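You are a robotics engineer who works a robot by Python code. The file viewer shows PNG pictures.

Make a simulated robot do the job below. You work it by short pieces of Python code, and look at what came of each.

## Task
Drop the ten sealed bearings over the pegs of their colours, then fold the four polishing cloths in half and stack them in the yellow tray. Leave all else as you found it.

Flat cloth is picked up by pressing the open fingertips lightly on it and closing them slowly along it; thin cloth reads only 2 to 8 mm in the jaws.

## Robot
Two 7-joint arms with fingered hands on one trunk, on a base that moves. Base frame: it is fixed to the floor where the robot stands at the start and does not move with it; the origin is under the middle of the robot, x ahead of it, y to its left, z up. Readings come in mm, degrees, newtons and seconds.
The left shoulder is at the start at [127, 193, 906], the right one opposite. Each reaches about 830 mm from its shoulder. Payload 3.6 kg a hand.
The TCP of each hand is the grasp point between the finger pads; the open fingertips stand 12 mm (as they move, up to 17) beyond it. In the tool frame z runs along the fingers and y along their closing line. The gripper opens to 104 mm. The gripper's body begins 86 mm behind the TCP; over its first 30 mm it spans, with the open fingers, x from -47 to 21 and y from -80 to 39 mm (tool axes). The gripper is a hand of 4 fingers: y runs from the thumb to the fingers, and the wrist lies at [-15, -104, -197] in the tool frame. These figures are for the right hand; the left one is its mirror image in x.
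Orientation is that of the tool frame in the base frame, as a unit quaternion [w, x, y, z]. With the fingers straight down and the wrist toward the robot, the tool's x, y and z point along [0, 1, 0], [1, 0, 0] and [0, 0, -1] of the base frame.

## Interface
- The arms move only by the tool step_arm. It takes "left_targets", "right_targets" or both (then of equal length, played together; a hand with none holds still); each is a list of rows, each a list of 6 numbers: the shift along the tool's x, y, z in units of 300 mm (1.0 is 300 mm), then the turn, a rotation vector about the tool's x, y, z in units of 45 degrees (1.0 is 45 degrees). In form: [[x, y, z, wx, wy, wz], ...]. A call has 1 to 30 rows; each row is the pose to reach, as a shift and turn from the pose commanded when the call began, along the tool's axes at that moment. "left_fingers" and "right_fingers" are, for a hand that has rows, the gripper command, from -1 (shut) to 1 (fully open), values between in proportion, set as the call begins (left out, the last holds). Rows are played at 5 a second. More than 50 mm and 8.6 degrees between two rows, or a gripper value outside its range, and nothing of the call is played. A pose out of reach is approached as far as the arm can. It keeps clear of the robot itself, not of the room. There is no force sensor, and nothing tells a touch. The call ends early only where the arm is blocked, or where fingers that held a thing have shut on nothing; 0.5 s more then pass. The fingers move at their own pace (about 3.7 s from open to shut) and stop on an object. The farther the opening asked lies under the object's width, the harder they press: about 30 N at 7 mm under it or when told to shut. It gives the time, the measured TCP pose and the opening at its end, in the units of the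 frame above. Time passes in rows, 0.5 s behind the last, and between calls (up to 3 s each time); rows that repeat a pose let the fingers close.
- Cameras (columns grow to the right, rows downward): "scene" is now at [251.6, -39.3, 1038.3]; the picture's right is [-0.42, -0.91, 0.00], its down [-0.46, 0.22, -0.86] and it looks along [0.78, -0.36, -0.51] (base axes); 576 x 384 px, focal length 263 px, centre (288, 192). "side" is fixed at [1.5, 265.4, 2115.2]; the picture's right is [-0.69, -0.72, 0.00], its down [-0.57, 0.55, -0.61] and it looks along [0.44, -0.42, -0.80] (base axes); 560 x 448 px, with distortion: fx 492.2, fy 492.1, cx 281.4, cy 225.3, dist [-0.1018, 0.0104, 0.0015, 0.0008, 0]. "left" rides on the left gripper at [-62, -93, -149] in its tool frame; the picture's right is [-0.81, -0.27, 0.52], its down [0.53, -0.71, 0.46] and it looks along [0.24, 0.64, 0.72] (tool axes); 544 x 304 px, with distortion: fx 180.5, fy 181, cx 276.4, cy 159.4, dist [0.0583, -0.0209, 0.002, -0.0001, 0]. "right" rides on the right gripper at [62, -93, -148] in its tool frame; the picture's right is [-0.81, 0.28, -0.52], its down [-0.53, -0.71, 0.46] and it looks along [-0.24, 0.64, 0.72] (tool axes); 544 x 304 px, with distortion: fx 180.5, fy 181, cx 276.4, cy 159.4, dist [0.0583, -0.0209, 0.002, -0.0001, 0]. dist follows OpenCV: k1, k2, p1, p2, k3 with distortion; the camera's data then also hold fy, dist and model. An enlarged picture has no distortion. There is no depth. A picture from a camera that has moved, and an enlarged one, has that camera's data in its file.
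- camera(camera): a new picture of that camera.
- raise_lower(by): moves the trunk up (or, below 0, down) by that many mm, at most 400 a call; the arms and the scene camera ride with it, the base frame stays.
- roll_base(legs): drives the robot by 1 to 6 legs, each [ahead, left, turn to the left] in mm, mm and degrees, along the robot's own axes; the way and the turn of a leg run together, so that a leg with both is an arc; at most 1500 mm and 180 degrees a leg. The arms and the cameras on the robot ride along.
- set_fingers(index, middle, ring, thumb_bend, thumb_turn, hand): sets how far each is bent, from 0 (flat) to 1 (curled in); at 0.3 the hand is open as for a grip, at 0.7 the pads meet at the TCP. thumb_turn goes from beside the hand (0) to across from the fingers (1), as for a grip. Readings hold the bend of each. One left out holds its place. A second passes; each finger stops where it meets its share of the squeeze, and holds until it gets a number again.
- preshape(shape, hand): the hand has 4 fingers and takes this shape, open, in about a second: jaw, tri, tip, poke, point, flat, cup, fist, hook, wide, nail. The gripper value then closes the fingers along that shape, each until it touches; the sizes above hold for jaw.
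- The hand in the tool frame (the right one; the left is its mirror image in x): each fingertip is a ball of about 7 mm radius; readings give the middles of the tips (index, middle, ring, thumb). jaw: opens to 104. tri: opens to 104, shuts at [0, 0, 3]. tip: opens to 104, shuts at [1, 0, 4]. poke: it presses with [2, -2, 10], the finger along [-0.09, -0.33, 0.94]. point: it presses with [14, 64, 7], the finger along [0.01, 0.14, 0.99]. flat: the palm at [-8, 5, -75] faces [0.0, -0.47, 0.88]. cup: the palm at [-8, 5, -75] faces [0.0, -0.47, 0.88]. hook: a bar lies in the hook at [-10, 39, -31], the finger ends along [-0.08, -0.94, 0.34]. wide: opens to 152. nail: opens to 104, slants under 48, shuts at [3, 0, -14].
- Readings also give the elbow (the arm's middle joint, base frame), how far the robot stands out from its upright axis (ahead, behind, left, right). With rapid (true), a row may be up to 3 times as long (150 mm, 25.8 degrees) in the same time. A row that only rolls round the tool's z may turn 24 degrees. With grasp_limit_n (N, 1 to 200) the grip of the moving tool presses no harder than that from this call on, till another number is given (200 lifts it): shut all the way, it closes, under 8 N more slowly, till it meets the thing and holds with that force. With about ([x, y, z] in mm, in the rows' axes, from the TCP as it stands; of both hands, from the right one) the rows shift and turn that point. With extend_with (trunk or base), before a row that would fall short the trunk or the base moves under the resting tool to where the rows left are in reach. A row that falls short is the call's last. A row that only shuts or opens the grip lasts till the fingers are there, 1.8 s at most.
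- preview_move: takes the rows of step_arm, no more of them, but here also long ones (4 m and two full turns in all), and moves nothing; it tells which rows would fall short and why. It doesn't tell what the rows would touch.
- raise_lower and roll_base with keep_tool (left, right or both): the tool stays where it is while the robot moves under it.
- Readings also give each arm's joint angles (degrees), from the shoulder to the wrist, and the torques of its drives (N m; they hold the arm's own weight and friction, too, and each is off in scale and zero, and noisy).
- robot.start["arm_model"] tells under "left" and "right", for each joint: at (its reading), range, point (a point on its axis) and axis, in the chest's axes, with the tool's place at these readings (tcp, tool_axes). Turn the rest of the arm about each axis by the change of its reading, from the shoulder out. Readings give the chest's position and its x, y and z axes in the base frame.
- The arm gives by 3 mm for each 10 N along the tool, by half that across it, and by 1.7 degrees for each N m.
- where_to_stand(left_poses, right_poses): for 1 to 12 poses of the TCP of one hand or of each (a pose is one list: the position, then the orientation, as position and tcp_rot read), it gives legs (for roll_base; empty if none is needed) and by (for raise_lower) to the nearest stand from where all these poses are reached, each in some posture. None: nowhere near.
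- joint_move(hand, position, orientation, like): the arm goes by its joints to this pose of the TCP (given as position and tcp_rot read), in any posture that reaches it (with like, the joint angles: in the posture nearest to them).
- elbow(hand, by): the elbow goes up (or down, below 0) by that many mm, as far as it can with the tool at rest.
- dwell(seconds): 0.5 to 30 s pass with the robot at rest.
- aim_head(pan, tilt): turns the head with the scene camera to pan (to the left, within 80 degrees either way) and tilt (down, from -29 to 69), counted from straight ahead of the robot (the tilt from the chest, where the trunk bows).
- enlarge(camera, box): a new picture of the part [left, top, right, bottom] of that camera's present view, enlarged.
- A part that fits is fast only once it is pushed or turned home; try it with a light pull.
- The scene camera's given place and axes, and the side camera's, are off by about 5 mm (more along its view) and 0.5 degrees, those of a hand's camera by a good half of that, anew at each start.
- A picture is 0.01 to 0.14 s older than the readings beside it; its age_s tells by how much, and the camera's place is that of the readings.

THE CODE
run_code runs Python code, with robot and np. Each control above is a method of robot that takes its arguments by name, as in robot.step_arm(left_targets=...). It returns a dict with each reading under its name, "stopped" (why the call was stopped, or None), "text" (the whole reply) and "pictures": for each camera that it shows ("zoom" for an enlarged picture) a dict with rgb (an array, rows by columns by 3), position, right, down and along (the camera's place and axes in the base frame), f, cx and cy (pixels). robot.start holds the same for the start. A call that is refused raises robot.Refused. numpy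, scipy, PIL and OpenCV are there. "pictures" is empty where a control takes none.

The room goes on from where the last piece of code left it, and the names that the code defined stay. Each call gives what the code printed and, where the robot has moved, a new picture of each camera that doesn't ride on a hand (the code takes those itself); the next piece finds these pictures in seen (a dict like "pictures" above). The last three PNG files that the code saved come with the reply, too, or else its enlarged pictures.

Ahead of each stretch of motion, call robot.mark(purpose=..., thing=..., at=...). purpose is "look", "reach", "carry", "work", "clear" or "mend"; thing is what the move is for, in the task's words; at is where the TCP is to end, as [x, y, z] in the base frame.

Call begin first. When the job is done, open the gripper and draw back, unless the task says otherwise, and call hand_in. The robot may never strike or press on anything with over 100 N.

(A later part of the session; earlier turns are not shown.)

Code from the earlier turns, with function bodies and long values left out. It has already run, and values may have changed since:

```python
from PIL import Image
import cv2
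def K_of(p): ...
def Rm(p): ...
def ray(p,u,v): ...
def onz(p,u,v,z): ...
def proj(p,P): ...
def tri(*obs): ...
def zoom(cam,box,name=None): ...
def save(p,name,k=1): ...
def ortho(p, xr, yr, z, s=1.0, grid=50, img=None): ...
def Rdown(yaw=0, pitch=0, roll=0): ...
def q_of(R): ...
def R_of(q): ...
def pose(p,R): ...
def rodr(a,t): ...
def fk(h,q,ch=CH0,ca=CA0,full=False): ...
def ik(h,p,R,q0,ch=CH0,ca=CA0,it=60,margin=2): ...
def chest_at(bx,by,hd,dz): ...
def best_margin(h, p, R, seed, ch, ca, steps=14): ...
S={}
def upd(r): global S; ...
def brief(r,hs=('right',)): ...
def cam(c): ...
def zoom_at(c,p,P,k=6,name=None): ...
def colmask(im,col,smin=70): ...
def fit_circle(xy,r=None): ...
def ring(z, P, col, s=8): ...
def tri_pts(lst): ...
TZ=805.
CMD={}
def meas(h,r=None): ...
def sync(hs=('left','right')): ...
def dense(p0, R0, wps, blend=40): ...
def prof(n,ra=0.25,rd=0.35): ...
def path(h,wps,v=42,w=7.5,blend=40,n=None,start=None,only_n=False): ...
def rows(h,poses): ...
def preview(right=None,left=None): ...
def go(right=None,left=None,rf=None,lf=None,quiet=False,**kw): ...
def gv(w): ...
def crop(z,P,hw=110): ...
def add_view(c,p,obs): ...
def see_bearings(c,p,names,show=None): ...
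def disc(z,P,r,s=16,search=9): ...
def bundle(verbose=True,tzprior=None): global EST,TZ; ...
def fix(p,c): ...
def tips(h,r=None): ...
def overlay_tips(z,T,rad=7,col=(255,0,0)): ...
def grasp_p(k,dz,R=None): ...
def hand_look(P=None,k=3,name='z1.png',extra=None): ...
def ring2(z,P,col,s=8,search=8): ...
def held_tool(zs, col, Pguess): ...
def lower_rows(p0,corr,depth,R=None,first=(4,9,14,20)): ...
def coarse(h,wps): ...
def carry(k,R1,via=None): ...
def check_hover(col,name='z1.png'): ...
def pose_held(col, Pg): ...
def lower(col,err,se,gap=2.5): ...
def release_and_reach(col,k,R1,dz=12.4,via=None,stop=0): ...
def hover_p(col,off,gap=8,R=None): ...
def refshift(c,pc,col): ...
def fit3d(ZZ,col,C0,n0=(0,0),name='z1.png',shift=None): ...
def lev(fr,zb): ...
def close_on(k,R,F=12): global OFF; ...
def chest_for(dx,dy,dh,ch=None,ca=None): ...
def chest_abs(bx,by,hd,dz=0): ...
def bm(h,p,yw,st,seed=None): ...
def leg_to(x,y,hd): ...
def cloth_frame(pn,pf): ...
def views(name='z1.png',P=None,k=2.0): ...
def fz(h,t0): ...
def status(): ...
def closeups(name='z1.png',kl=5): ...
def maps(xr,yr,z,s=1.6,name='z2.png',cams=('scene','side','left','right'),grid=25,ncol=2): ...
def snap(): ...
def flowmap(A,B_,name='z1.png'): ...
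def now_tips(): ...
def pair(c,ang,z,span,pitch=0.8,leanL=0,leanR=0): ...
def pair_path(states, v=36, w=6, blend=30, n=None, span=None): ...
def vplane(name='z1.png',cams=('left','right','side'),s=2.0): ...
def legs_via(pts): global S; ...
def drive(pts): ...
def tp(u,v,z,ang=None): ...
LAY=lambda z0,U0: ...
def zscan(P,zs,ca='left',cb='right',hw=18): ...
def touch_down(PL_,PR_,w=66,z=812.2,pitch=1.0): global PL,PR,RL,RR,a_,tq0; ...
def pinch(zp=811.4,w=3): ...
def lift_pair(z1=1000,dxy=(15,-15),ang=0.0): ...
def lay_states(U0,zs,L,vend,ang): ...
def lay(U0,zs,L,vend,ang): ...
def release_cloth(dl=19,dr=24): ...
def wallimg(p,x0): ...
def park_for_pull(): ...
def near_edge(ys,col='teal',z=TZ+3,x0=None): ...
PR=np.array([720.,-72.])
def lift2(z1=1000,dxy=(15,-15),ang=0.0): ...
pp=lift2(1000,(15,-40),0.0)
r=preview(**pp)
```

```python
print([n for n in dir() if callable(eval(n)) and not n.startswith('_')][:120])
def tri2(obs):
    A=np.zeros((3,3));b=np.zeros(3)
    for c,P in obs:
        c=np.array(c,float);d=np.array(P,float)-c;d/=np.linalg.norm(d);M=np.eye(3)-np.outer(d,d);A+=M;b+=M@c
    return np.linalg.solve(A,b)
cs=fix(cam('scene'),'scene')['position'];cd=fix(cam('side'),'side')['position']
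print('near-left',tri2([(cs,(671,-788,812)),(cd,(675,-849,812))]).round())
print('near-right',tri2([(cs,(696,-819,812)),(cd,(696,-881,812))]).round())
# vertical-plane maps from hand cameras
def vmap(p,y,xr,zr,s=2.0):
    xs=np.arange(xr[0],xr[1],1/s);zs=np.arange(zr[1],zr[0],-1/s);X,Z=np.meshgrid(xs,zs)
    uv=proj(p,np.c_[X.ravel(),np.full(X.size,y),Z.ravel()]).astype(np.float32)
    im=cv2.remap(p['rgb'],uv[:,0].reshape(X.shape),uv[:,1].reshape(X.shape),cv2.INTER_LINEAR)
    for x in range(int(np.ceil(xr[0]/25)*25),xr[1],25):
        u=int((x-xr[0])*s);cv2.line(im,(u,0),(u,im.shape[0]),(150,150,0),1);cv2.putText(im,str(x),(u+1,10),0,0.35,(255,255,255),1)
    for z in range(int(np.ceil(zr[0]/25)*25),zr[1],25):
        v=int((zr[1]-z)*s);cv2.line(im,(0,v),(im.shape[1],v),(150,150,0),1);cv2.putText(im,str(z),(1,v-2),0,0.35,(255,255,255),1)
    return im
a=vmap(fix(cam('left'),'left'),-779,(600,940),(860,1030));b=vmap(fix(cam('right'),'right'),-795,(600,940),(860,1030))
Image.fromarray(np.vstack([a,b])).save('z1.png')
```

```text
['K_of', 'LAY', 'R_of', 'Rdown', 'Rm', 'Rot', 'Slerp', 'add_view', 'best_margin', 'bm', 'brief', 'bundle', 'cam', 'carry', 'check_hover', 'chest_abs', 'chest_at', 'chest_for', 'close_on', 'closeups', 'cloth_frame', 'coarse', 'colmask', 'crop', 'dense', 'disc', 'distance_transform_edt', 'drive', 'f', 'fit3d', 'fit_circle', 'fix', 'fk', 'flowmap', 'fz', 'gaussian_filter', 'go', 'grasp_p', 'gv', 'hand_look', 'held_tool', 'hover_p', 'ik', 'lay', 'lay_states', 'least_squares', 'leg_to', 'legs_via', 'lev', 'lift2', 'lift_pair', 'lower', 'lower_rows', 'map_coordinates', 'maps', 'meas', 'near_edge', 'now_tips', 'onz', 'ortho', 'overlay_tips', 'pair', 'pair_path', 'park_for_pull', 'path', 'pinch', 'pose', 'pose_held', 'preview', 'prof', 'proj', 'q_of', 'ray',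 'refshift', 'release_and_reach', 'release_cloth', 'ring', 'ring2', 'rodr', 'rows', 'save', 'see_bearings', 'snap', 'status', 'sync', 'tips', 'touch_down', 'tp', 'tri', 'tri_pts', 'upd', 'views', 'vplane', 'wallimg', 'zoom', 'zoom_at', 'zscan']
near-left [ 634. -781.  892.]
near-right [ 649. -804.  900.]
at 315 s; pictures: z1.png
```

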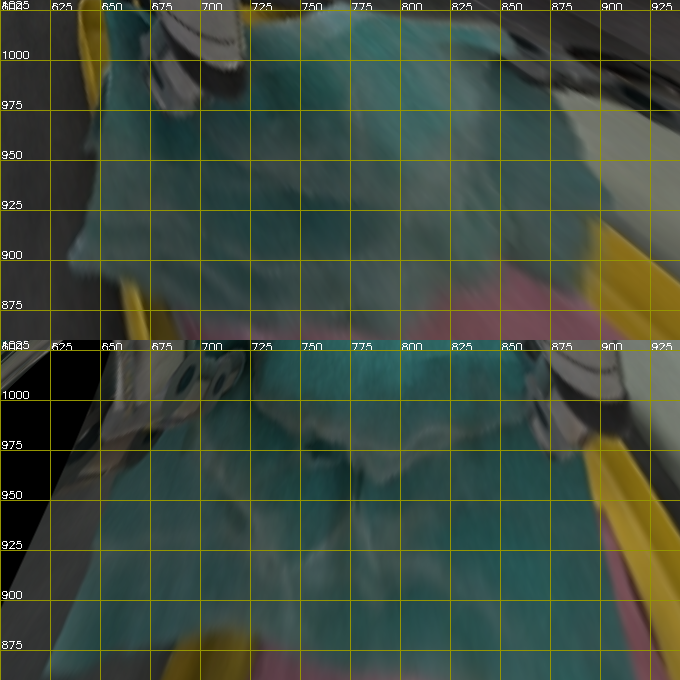

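```python
ims=[]
for c,P,k in (('right',[930,-790,815],3.0),('left',[760,-790,815],3.0),('scene',[780,-790,815],3),('side',[760,-790,815],6)):
    z=zoom_at(c,cam(c),P,k);im=z['rgb'];h_=int(640*im.shape[0]/im.shape[1]);im=cv2.resize(im,(640,h_),interpolation=cv2.INTER_CUBIC);ims.append(im[(h_-356)//2:][:356])
Image.fromarray(np.vstack([np.hstack(ims[:2]),np.hstack(ims[2:])])).save('z1.png')
st=lay_states(4,814,90,33,-1.5);print(np.round(st,1))
```

```text
[[ 842.7 -867.8  959.    -1.5]
 [ 842.9 -871.8  916.    -1.5]
 [ 842.6 -866.8  901.    -1.5]
 [ 841.7 -845.8  887.    -1.5]
 [ 840.2 -812.3  863.5   -1.5]
 [ 839.  -787.8  843.    -1.5]
 [ 838.5 -775.9  832.    -1.5]]
at 315 s; pictures: z1.png
```

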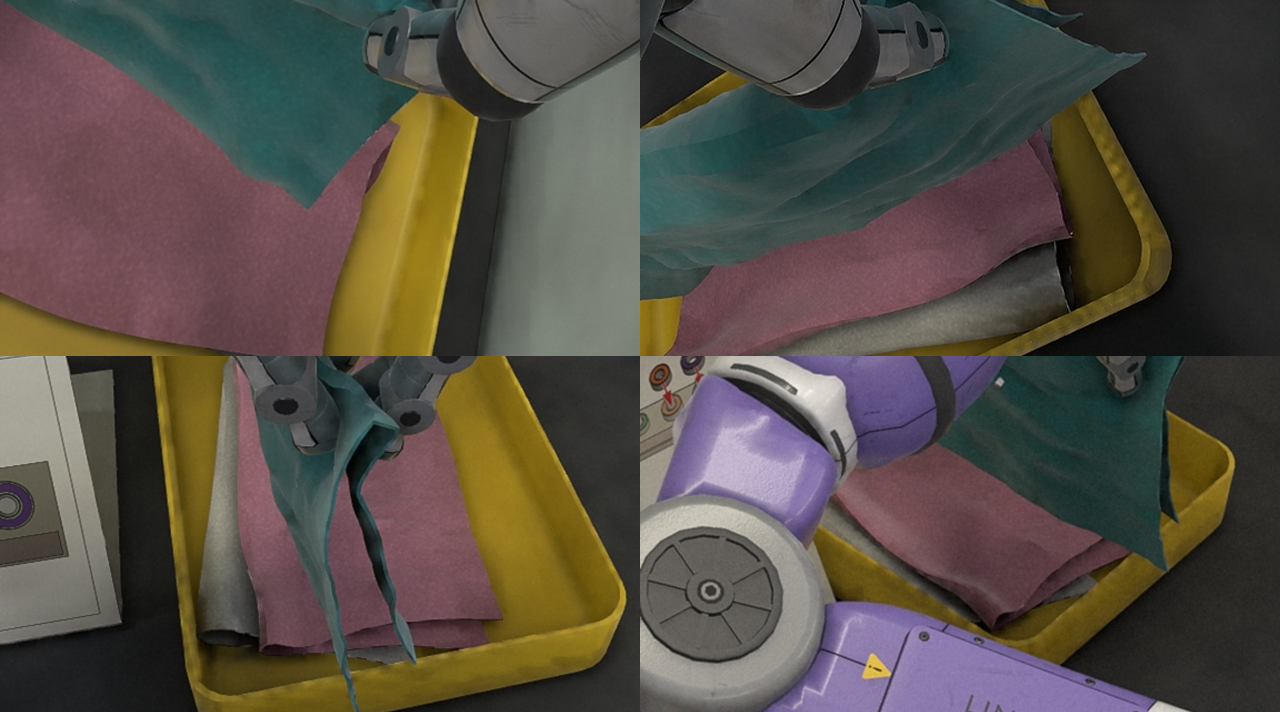

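```python
robot.mark(purpose="carry",thing="teal polishing cloth",at=[935.,-776.,832.])
lay(3,814,90,36,-1.5)
views('z1.png')
maps((640,1030),(-980,-640),814,s=1.4,name='z2.png')
```

```text
every row is in reach
left fingertips at the last pose, as now bent (base frame): [[735.0, -776.0, 828.0], [752.0, -776.0, 828.0], [769.0, -771.0, 832.0], [741.0, -760.0, 829.0]]
right fingertips at the last pose, as now bent (base frame): [[927.0, -774.0, 828.0], [945.0, -774.0, 828.0], [961.0, -776.0, 831.0], [933.0, -790.0, 829.0]]
t=319.1 | left p=[740.8, -770.6, 831.4] w=0.0 q=[116, 22, -89, 102, 100, -56, -30] | right p=[934.8, -775.7, 831.4] w=0.0 q=[109, 38, -73, 71, 105, -68, -51]
  left w 0.0 servo [ 0.2 -0.2 -0.6] tips [[-6.1, 6.3, 3.9], [11.1, 5.4, 3.9], [28.0, 0.2, 0.1], [-0.2, -10.1, 3.3]] elbow [621.0, -411.0, 1036.0]
  right w 0.0 servo [ 0.7 -0.3 -0.6] tips [[7.3, 1.0, 4.1], [-10.7, 1.2, 4.0], [-26.2, -0.2, 0.8], [1.2, -14.8, 2.7]] elbow [715.0, -1054.0, 1018.0]
at 319 s; pictures: scene, side, z1.png, z2.png
```

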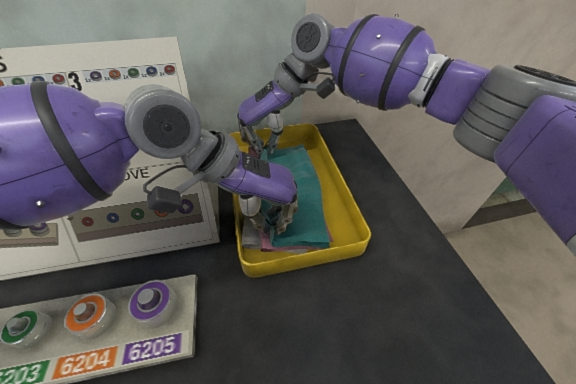

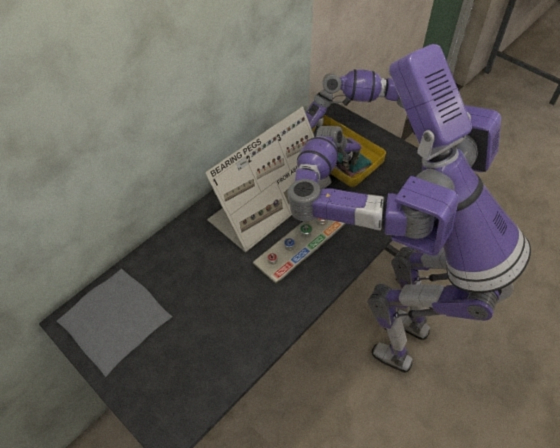

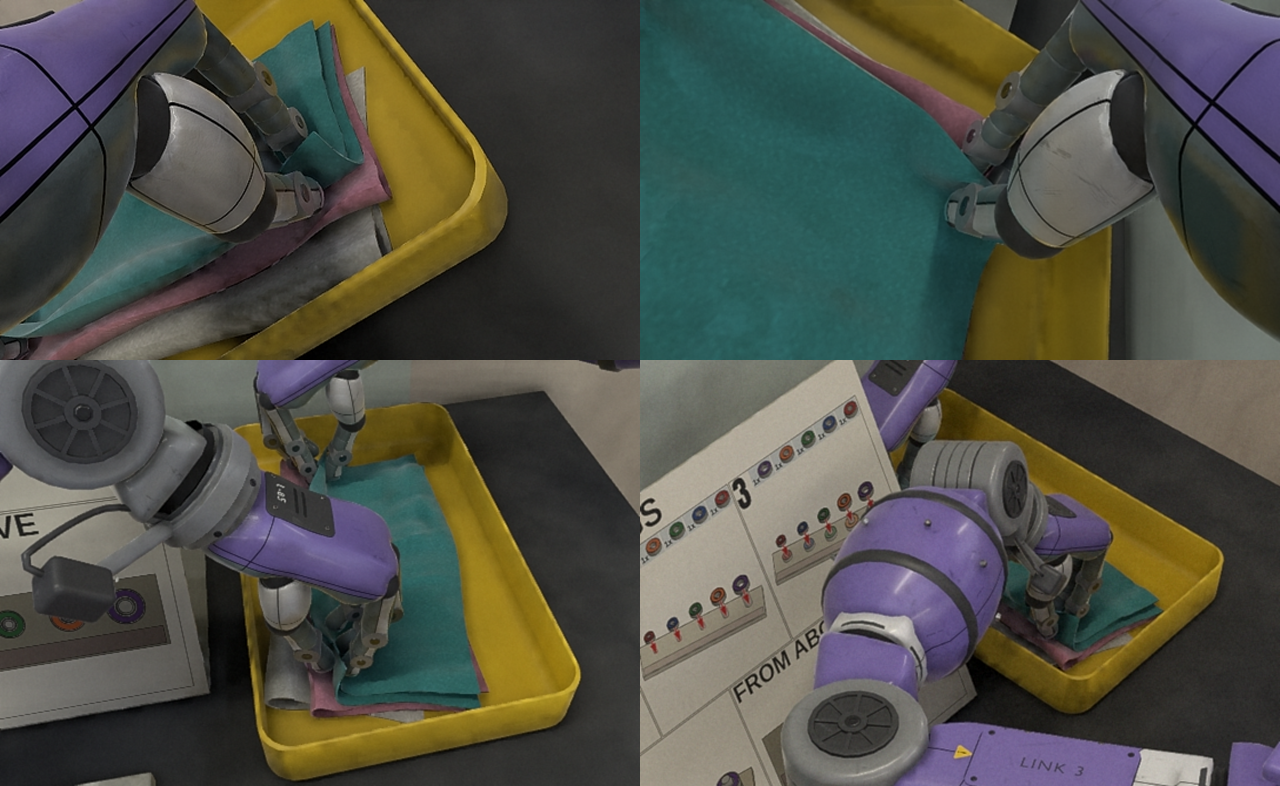

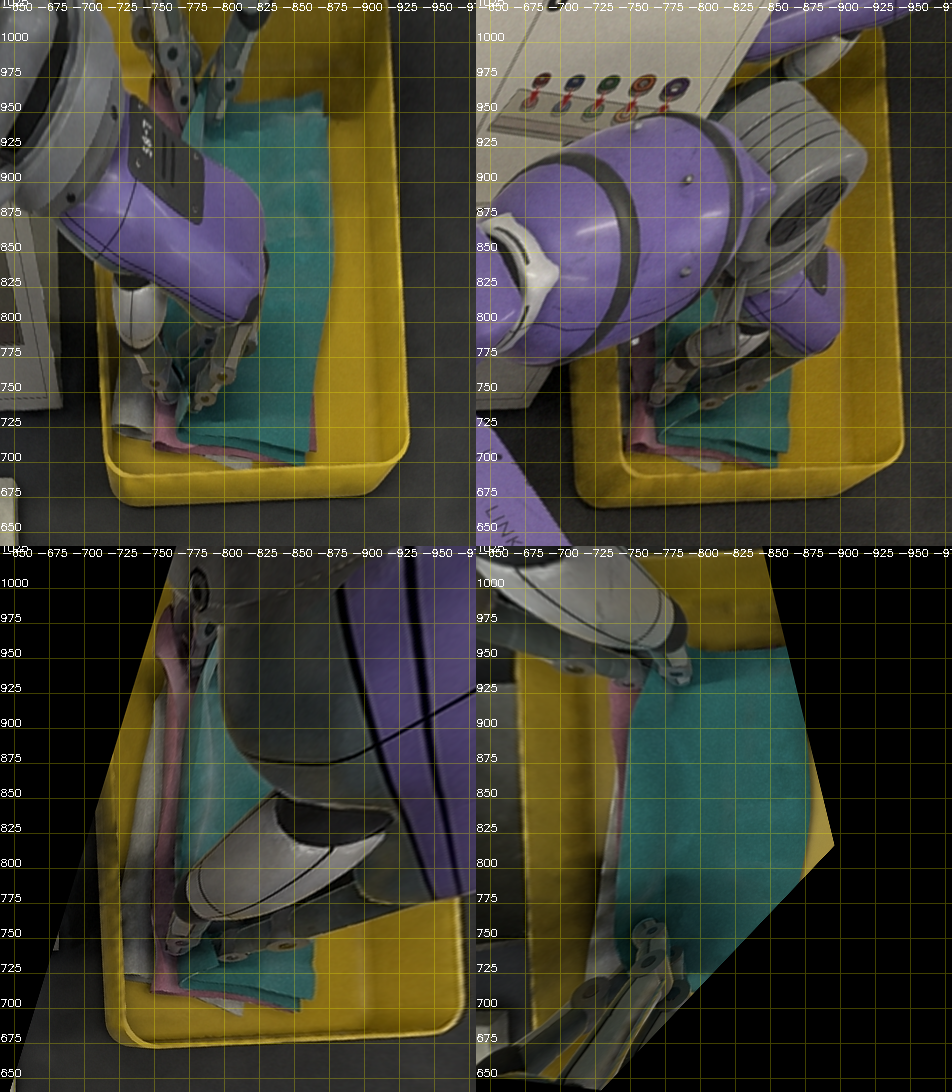

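```python
robot.mark(purpose="clear",thing="teal polishing cloth",at=[935.,-818.,913.])
release_cloth()
views('z1.png',P=np.array([830,-810,815.]))
maps((640,1030),(-980,-640),816,s=1.4,name='z2.png')
```

```text
t=322.2 | left p=[741.2, -818.4, 912.6] w=15.6 q=[125, 14, -85, 98, 106, -60, -23] | right p=[934.4, -818.0, 912.6] w=14.8 q=[117, 44, -71, 72, 109, -77, -50]
  left w 15.6 servo [ 0.6 -0.4 -0.4] tips [[-6.0, 15.2, 4.1], [11.0, 16.2, 3.6], [28.0, 16.0, -0.2], [-0.5, -18.4, 3.4]] elbow [642.0, -450.0, 1084.0]
  right w 14.8 servo [ 0.3  0.  -0.4] tips [[5.9, 15.2, 4.1], [-10.8, 15.6, 4.3], [-27.4, 16.1, 0.3], [0.5, -16.5, 2.1]] elbow [709.0, -1079.0, 1055.0]
at 322 s; pictures: scene, side, z1.png, z2.png
```

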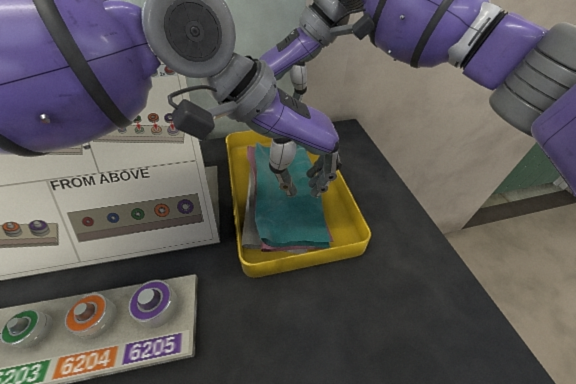

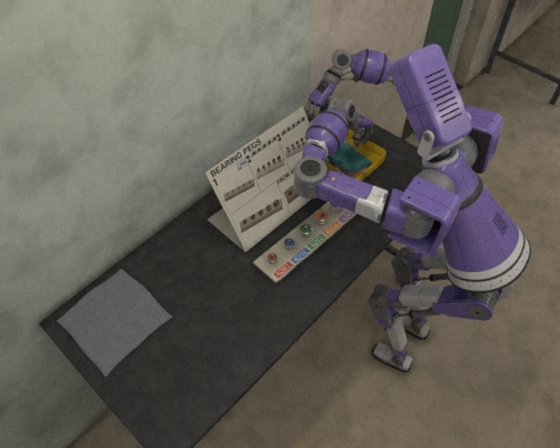

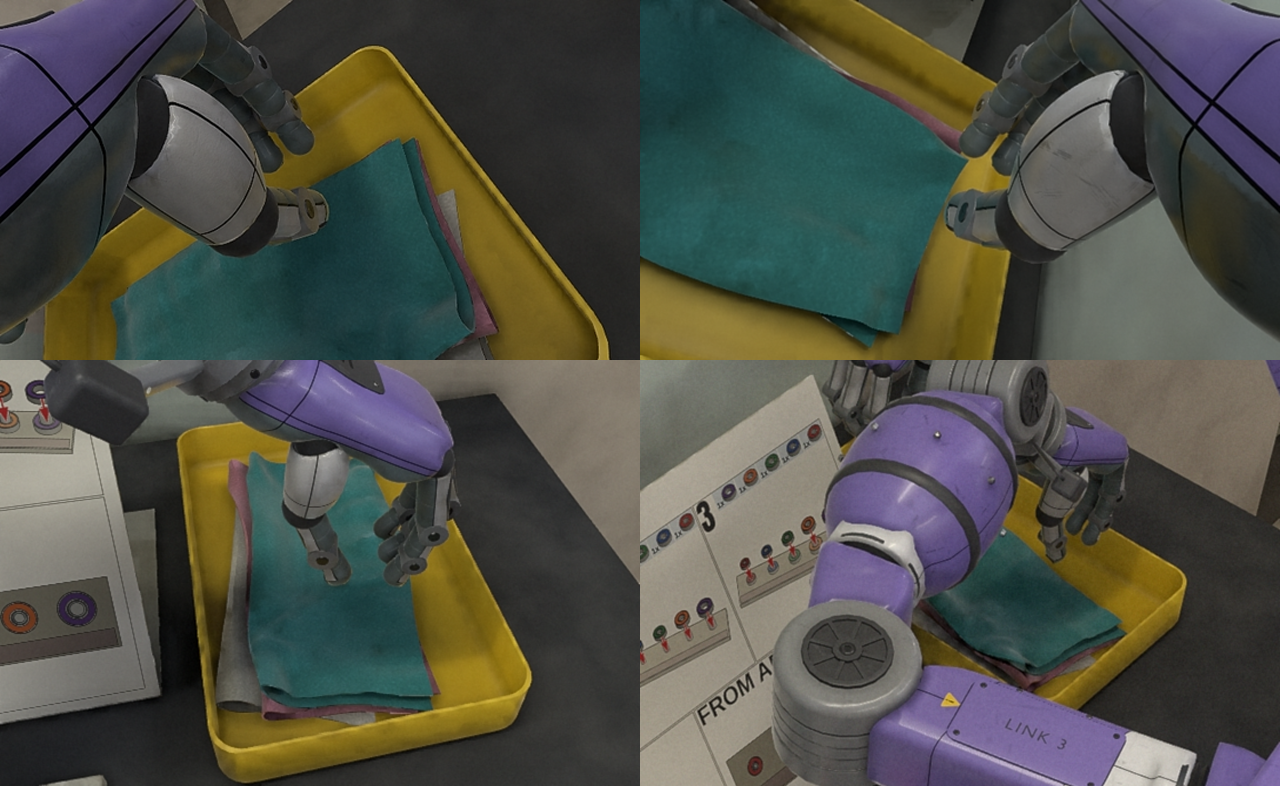

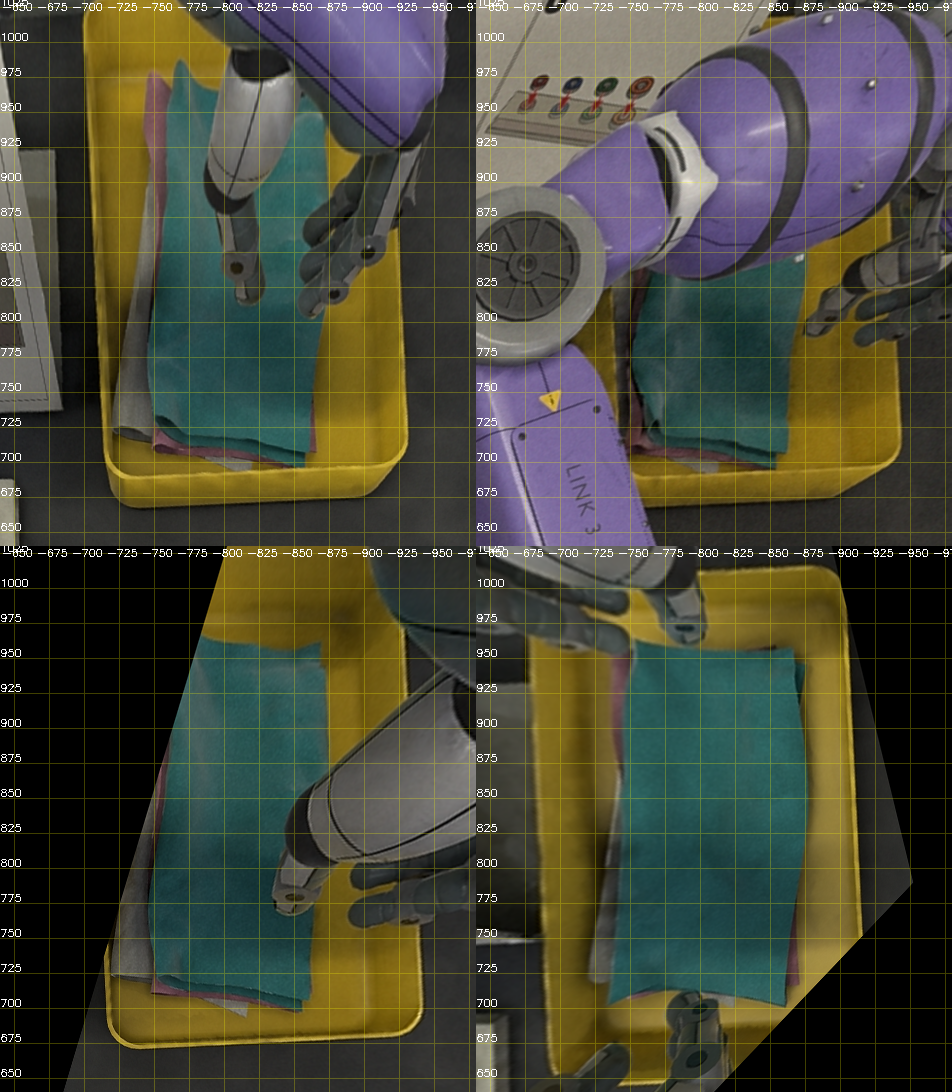

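```python
robot.mark(purpose="clear",thing="teal polishing cloth",at=[775.,-1046.,950.])
park_for_pull()
robot.mark(purpose="reach",thing="grey polishing cloth",at=[545.,157.,930.])
drive([(150,172,11)])
status()
maps((640,1010),(-10,360),TZ+2,s=1.7,name='z2.png',cams=('scene','side'))
```

```text
every row is in reach
left fingertips at the last pose, as now bent (base frame): [[694.0, -796.0, 926.0], [711.0, -797.0, 926.0], [728.0, -798.0, 930.0], [701.0, -764.0, 927.0]]
right fingertips at the last pose, as now bent (base frame): [[773.0, -1030.0, 946.0], [790.0, -1033.0, 946.0], [807.0, -1036.0, 950.0], [773.0, -1062.0, 947.0]]
t=324.6 | left p=[701.1, -781.2, 930.1] w=15.6 q=[127, 23, -83, 111, 106, -61, -18] | right p=[775.6, -1045.9, 949.6] w=14.8 q=[112, 94, -66, 106, 124, -79, -54]
t=333.3 | left p=[540.9, 156.2, 930.1] w=15.6 q=[127, 23, -83, 111, 106, -61, -18] | right p=[612.5, -109.9, 949.6] w=14.8 q=[112, 94, -66, 106, 124, -79, -54]
  base [147.4, 174.0, 11.2]
  left w 15.6 servo [0. 0. 0.] tips [[-6.0, 15.2, 4.1], [11.0, 16.2, 3.6], [28.0, 16.0, -0.2], [-0.5, -18.4, 3.4]] elbow [466.0, 533.0, 1091.0]
  right w 14.8 servo [0. 0. 0.] tips [[5.9, 15.2, 4.1], [-10.8, 15.6, 4.3], [-27.4, 16.1, 0.3], [0.5, -16.5, 2.1]] elbow [334.0, -303.0, 1085.0]
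at 333 s; pictures: scene, side, z2.png
```

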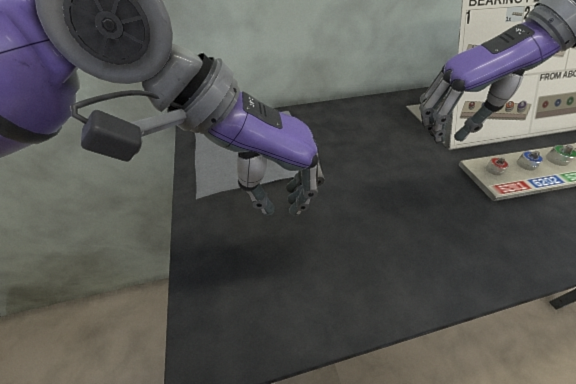

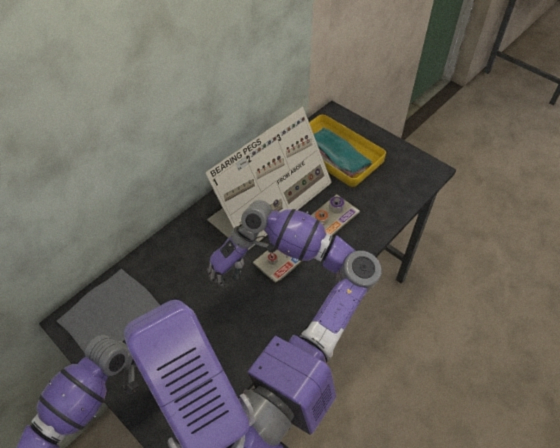

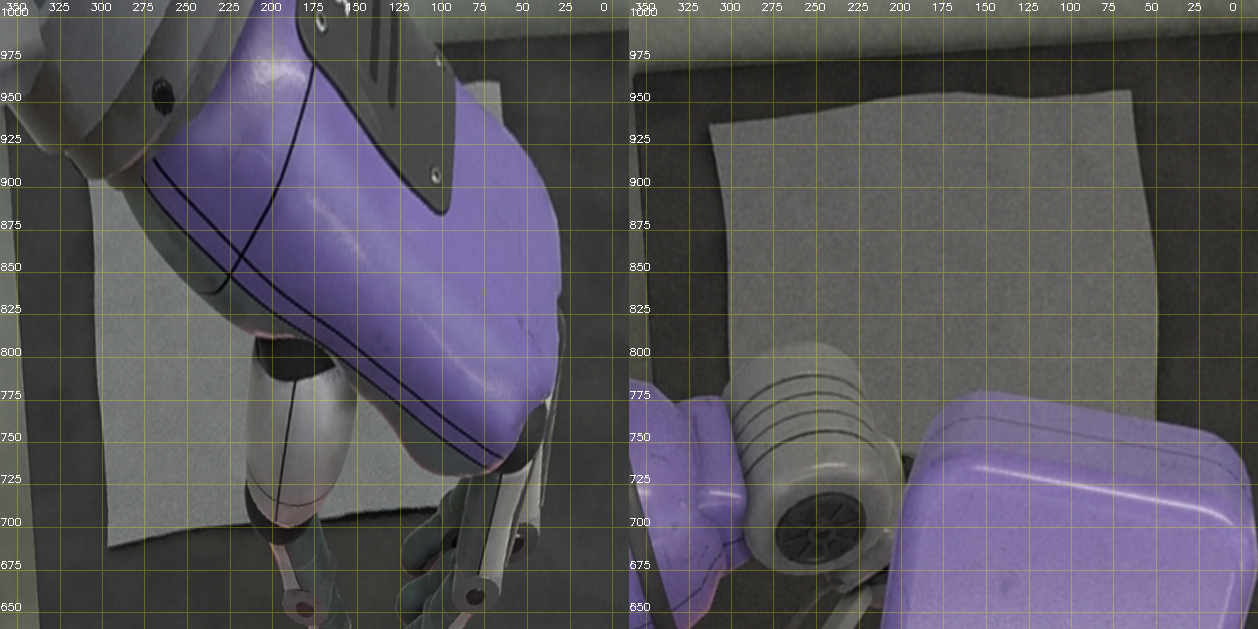

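```python
PL=np.array([729.,166.5]);RL=Rdown(4.5-90,0.65)
wl=[(np.r_[PL+[-25,0],865],RL),(np.r_[PL,845],RL),(np.r_[PL,820],RL)]
L=path('left',wl,v=40,blend=30,n=10)+[(np.r_[PL,815],RL),(np.r_[PL,812.2],RL)]
r=preview(left=L);assert 'every row' in r['text']
robot.mark(purpose="reach",thing="grey polishing cloth",at=[float(PL[0]),float(PL[1]),812.2])
go(left=L,lf=gv(66),grasp_limit_n=200);status()
print('tip heights',(tips('left')[:,2]-TZ).round(1), tips('left')[:,:2].round().tolist())
maps((640,1010),(-10,360),TZ+2,s=1.4,name='z2.png')
```

```text
every row is in reach
left fingertips at the last pose, as now bent (base frame): [[724.0, 151.0, 809.0], [741.0, 151.0, 809.0], [758.0, 153.0, 813.0], [728.0, 183.0, 809.0]]
t=336.0 | left p=[729.1, 166.2, 812.4] w=66.6 q=[114, 4, -83, 56, 107, -64, -53]
  left w 66.6 servo [ 0.1 -0.3  0.2] tips [[-6.0, 40.2, 4.2], [11.2, 39.9, 4.7], [28.0, 40.7, -0.2], [-0.9, -41.0, 2.5]] elbow [497.0, 437.0, 1019.0]
  right w 14.8 servo [-0.1  0.4  0.1] tips [[5.9, 15.2, 4.1], [-10.8, 15.6, 4.3], [-27.4, 16.1, 0.3], [0.5, -16.5, 2.1]] elbow [335.0, -303.0, 1084.0]
tip heights [ 6.5  6.1 11.   7.3] [[726.0, 126.0], [743.0, 127.0], [760.0, 128.0], [725.0, 207.0]]
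at 336 s; pictures: scene, side, z2.png
```

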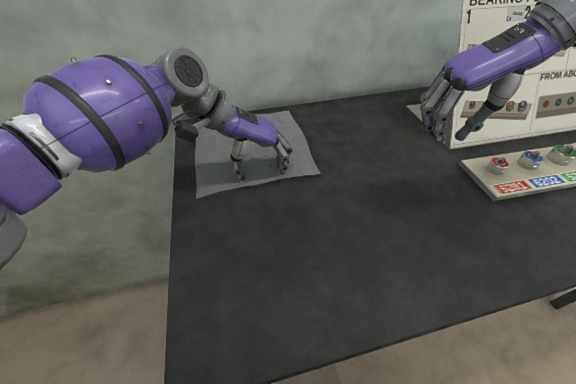

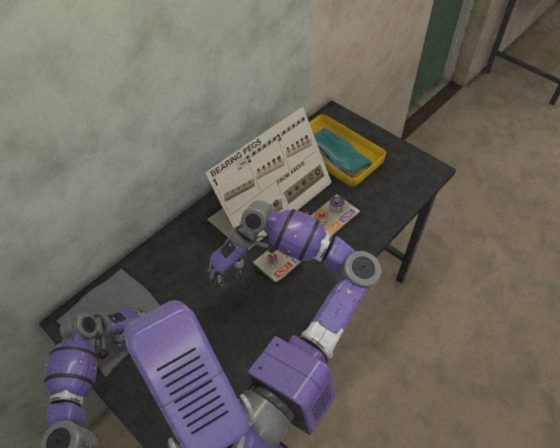

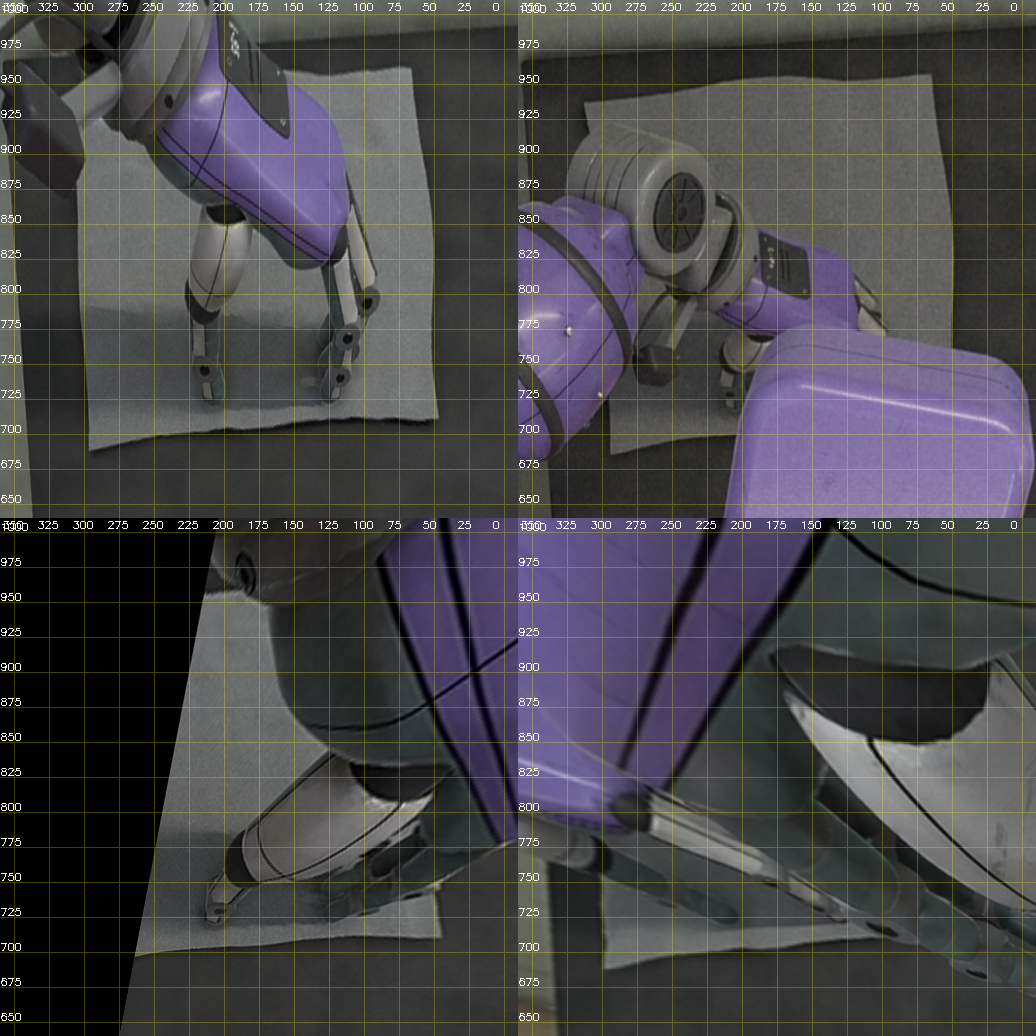

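```python
def pinch1(h,P,R,zp=811.3,w=3):
    zs_=[zp]*6+[zp+0.5,zp+1.0]+[zp+1.4]*3
    kw={h:[(np.r_[P,z],R) for z in zs_],h[0]+'f':gv(w)}
    go(grasp_limit_n=200,**kw);status()
robot.mark(purpose="reach",thing="grey polishing cloth",at=[float(PL[0]),float(PL[1]),812.7])
pinch1('left',PL,RL,811.2)
maps((640,1010),(-10,360),TZ+2,s=1.4,name='z2.png')
closeups('z1.png')
```

```text
t=341.3 | left p=[728.9, 166.0, 813.2] w=0.0 q=[114, 4, -83, 56, 107, -64, -53]
  left w 0.0 servo [-0.1 -0.5  0.6] tips [[-5.8, 10.3, 3.8], [10.8, 2.2, 4.0], [28.4, 1.5, 1.0], [-1.7, -4.8, 2.1]] elbow [497.0, 436.0, 1019.0]
  right w 14.8 servo [-0.3  0.4  0.2] tips [[5.9, 15.2, 4.1], [-10.8, 15.6, 4.3], [-27.4, 16.1, 0.3], [0.5, -16.5, 2.1]] elbow [335.0, -303.0, 1084.0]
at 342 s; pictures: scene, side, z2.png, z1.png
```

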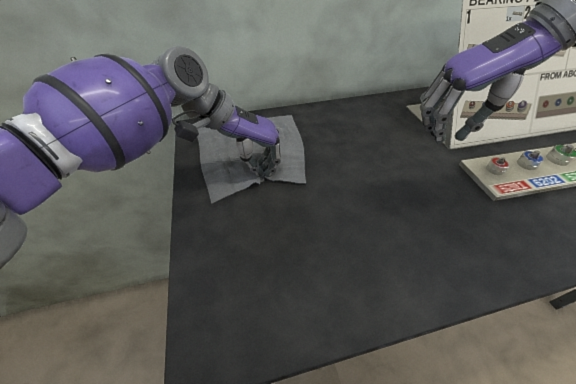

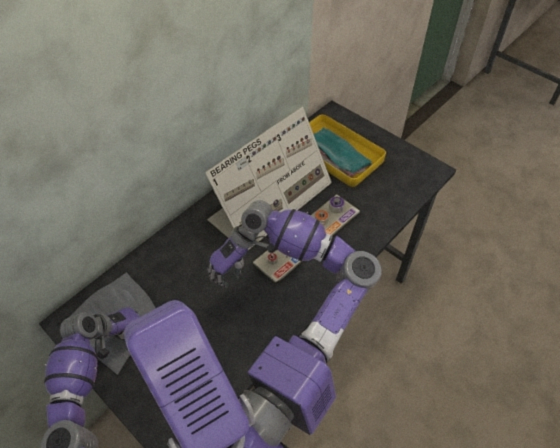

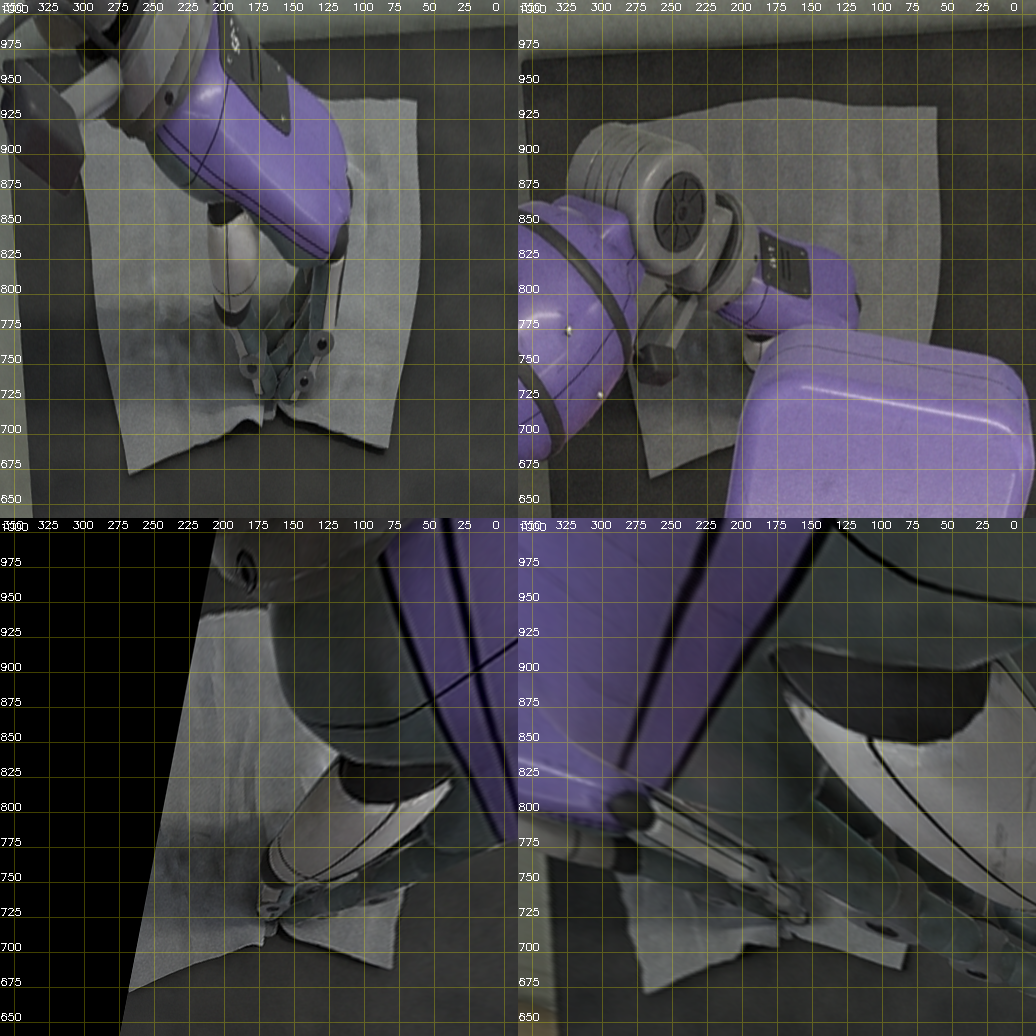

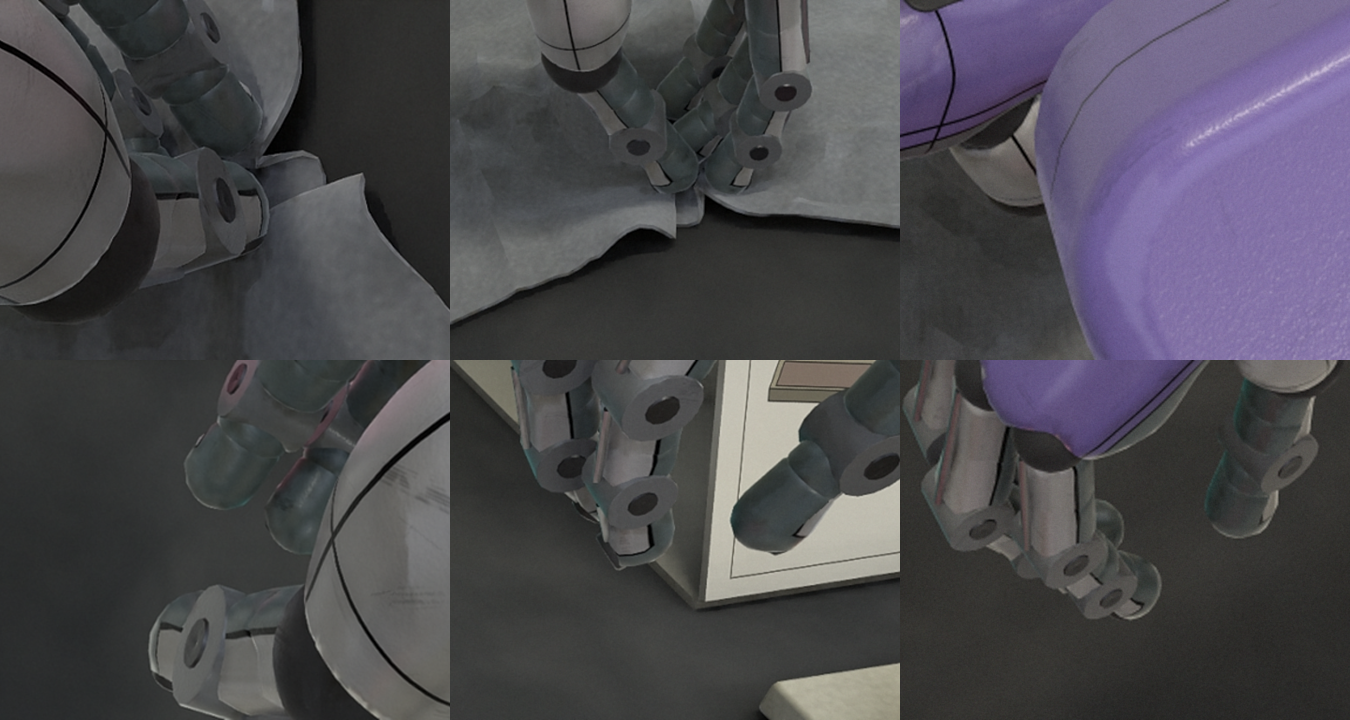

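```python
ims=[]
P=np.array([718,168,808.])
for c,k in (('scene',12),('left',8),('right',10)):
    z=zoom_at(c,fix(cam(c),c),P,k);im=z['rgb'];w_=int(440*im.shape[1]/im.shape[0]);im=cv2.resize(im,(w_,440),interpolation=cv2.INTER_CUBIC);ims.append(np.clip(im[:,(w_-600)//2:][:,:600].astype(float)*1.8,0,255).astype(np.uint8))
z=zoom_at('scene',fix(cam('scene'),'scene'),[780,170,810],4);im=z['rgb'];w_=int(440*im.shape[1]/im.shape[0]);im=cv2.resize(im,(w_,440),interpolation=cv2.INTER_CUBIC);ims.append(np.clip(im[:,(w_-600)//2:][:,:600].astype(float)*1.5,0,255).astype(np.uint8))
Image.fromarray(np.vstack([np.hstack(ims[:2]),np.hstack(ims[2:])])).save('z1.png')
print(S['left_bend'],S['left_fingertips'])
```

```text
[0.68, 0.71, 0.71, 0.7, 1.0] [[-5.8, 10.3, 3.8], [10.8, 2.2, 4.0], [28.4, 1.5, 1.0], [-1.7, -4.8, 2.1]]
at 342 s; pictures: z1.png
```

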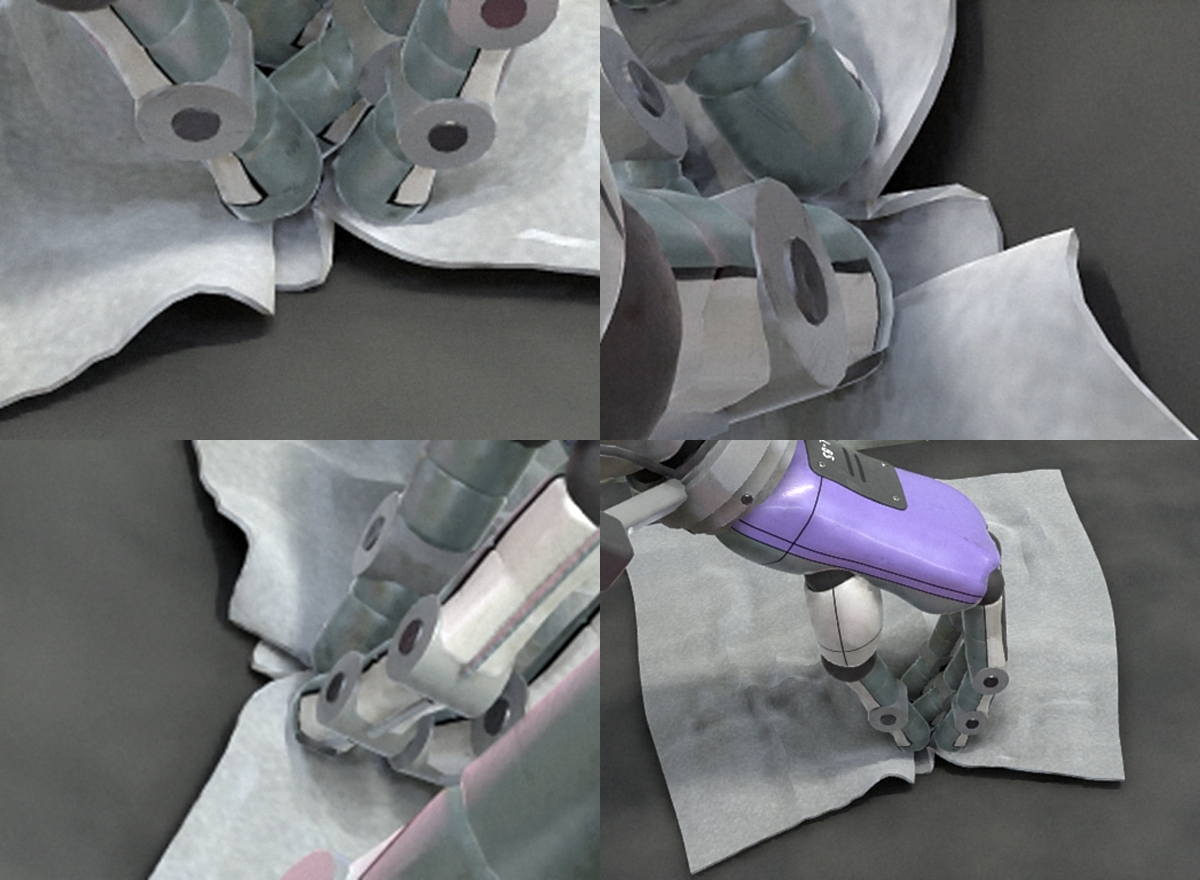

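```python
d=np.array([-np.cos(np.radians(4.5)),-np.sin(np.radians(4.5))])
P0=PL.copy()
ss=[0,2,6,12,20,30,41,52,61,67,70]
L=[(np.r_[P0+d*s,811.9],RL) for s in ss]
robot.mark(purpose="work",thing="grey polishing cloth (slide it from the wall)",at=[float(x) for x in np.r_[P0+d*205,811.9]])
go(left=L);status()
maps((560,960),(-10,360),TZ+2,s=1.4,name='z2.png')
```

```text
t=344.1 | left p=[659.0, 161.4, 812.7] w=0.0 q=[114, 15, -88, 82, 102, -56, -36]
  left w 0.0 servo [-0.2  0.4  0.8] tips [[-5.8, 10.3, 3.8], [10.8, 2.2, 4.0], [27.9, 1.7, 0.5], [0.8, -7.6, 2.4]] elbow [482.0, 492.0, 1023.0]
  right w 14.8 servo [-0.1  0.5  0.1] tips [[5.9, 15.2, 4.1], [-10.8, 15.6, 4.3], [-27.4, 16.1, 0.3], [0.5, -16.5, 2.1]] elbow [334.0, -303.0, 1085.0]
at 344 s; pictures: scene, side, z2.png
```

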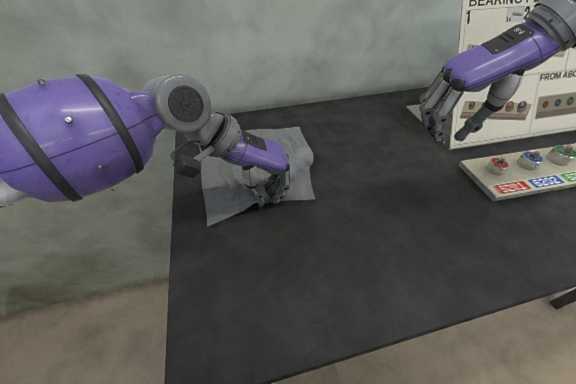

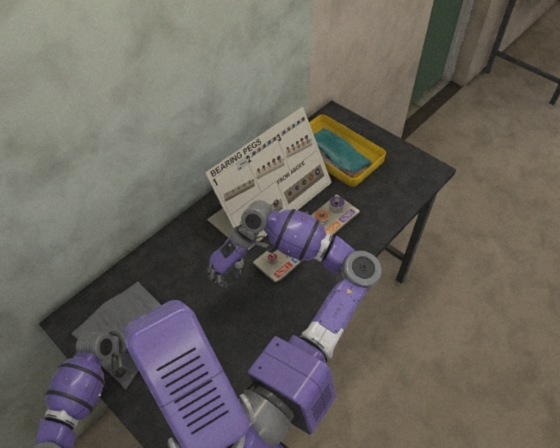

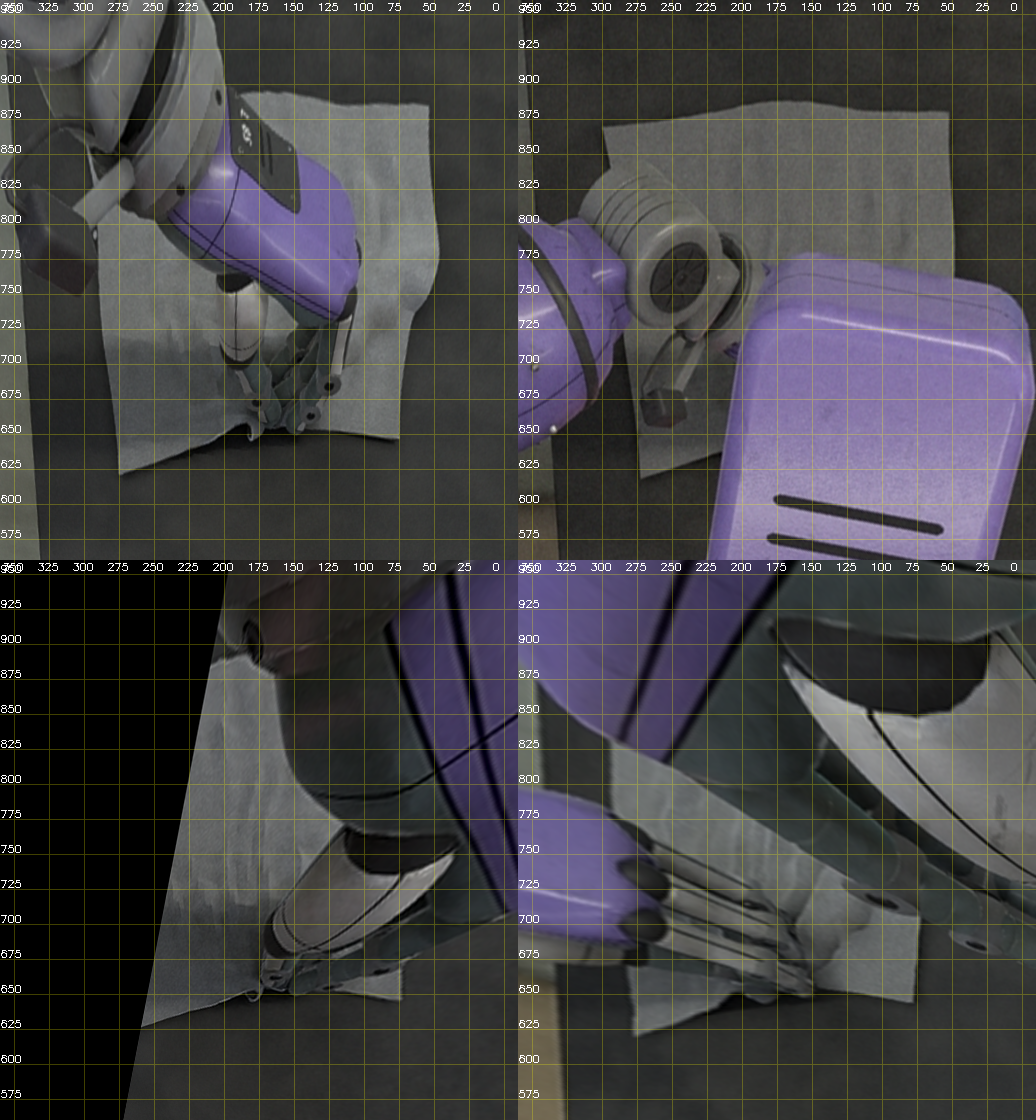

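```python
def look4(P,ks=(('scene',10),('left',7),('right',9)),wide=3.5):
    ims=[]
    for c,k in list(ks)+[('scene',wide)]:
        PP=np.array(P,float)+([60,0,0] if k==wide else [0,0,0])
        z=zoom_at(c,fix(cam(c),c),PP,k);im=z['rgb'];w_=int(440*im.shape[1]/im.shape[0]);im=cv2.resize(im,(w_,440),interpolation=cv2.INTER_CUBIC);ims.append(np.clip(im[:,(w_-600)//2:][:,:600].astype(float)*1.6,0,255).astype(np.uint8))
    Image.fromarray(np.vstack([np.hstack(ims[:2]),np.hstack(ims[2:])])).save('z1.png')
look4([655,165,808])
```

```text
at 344 s; pictures: z1.png
```

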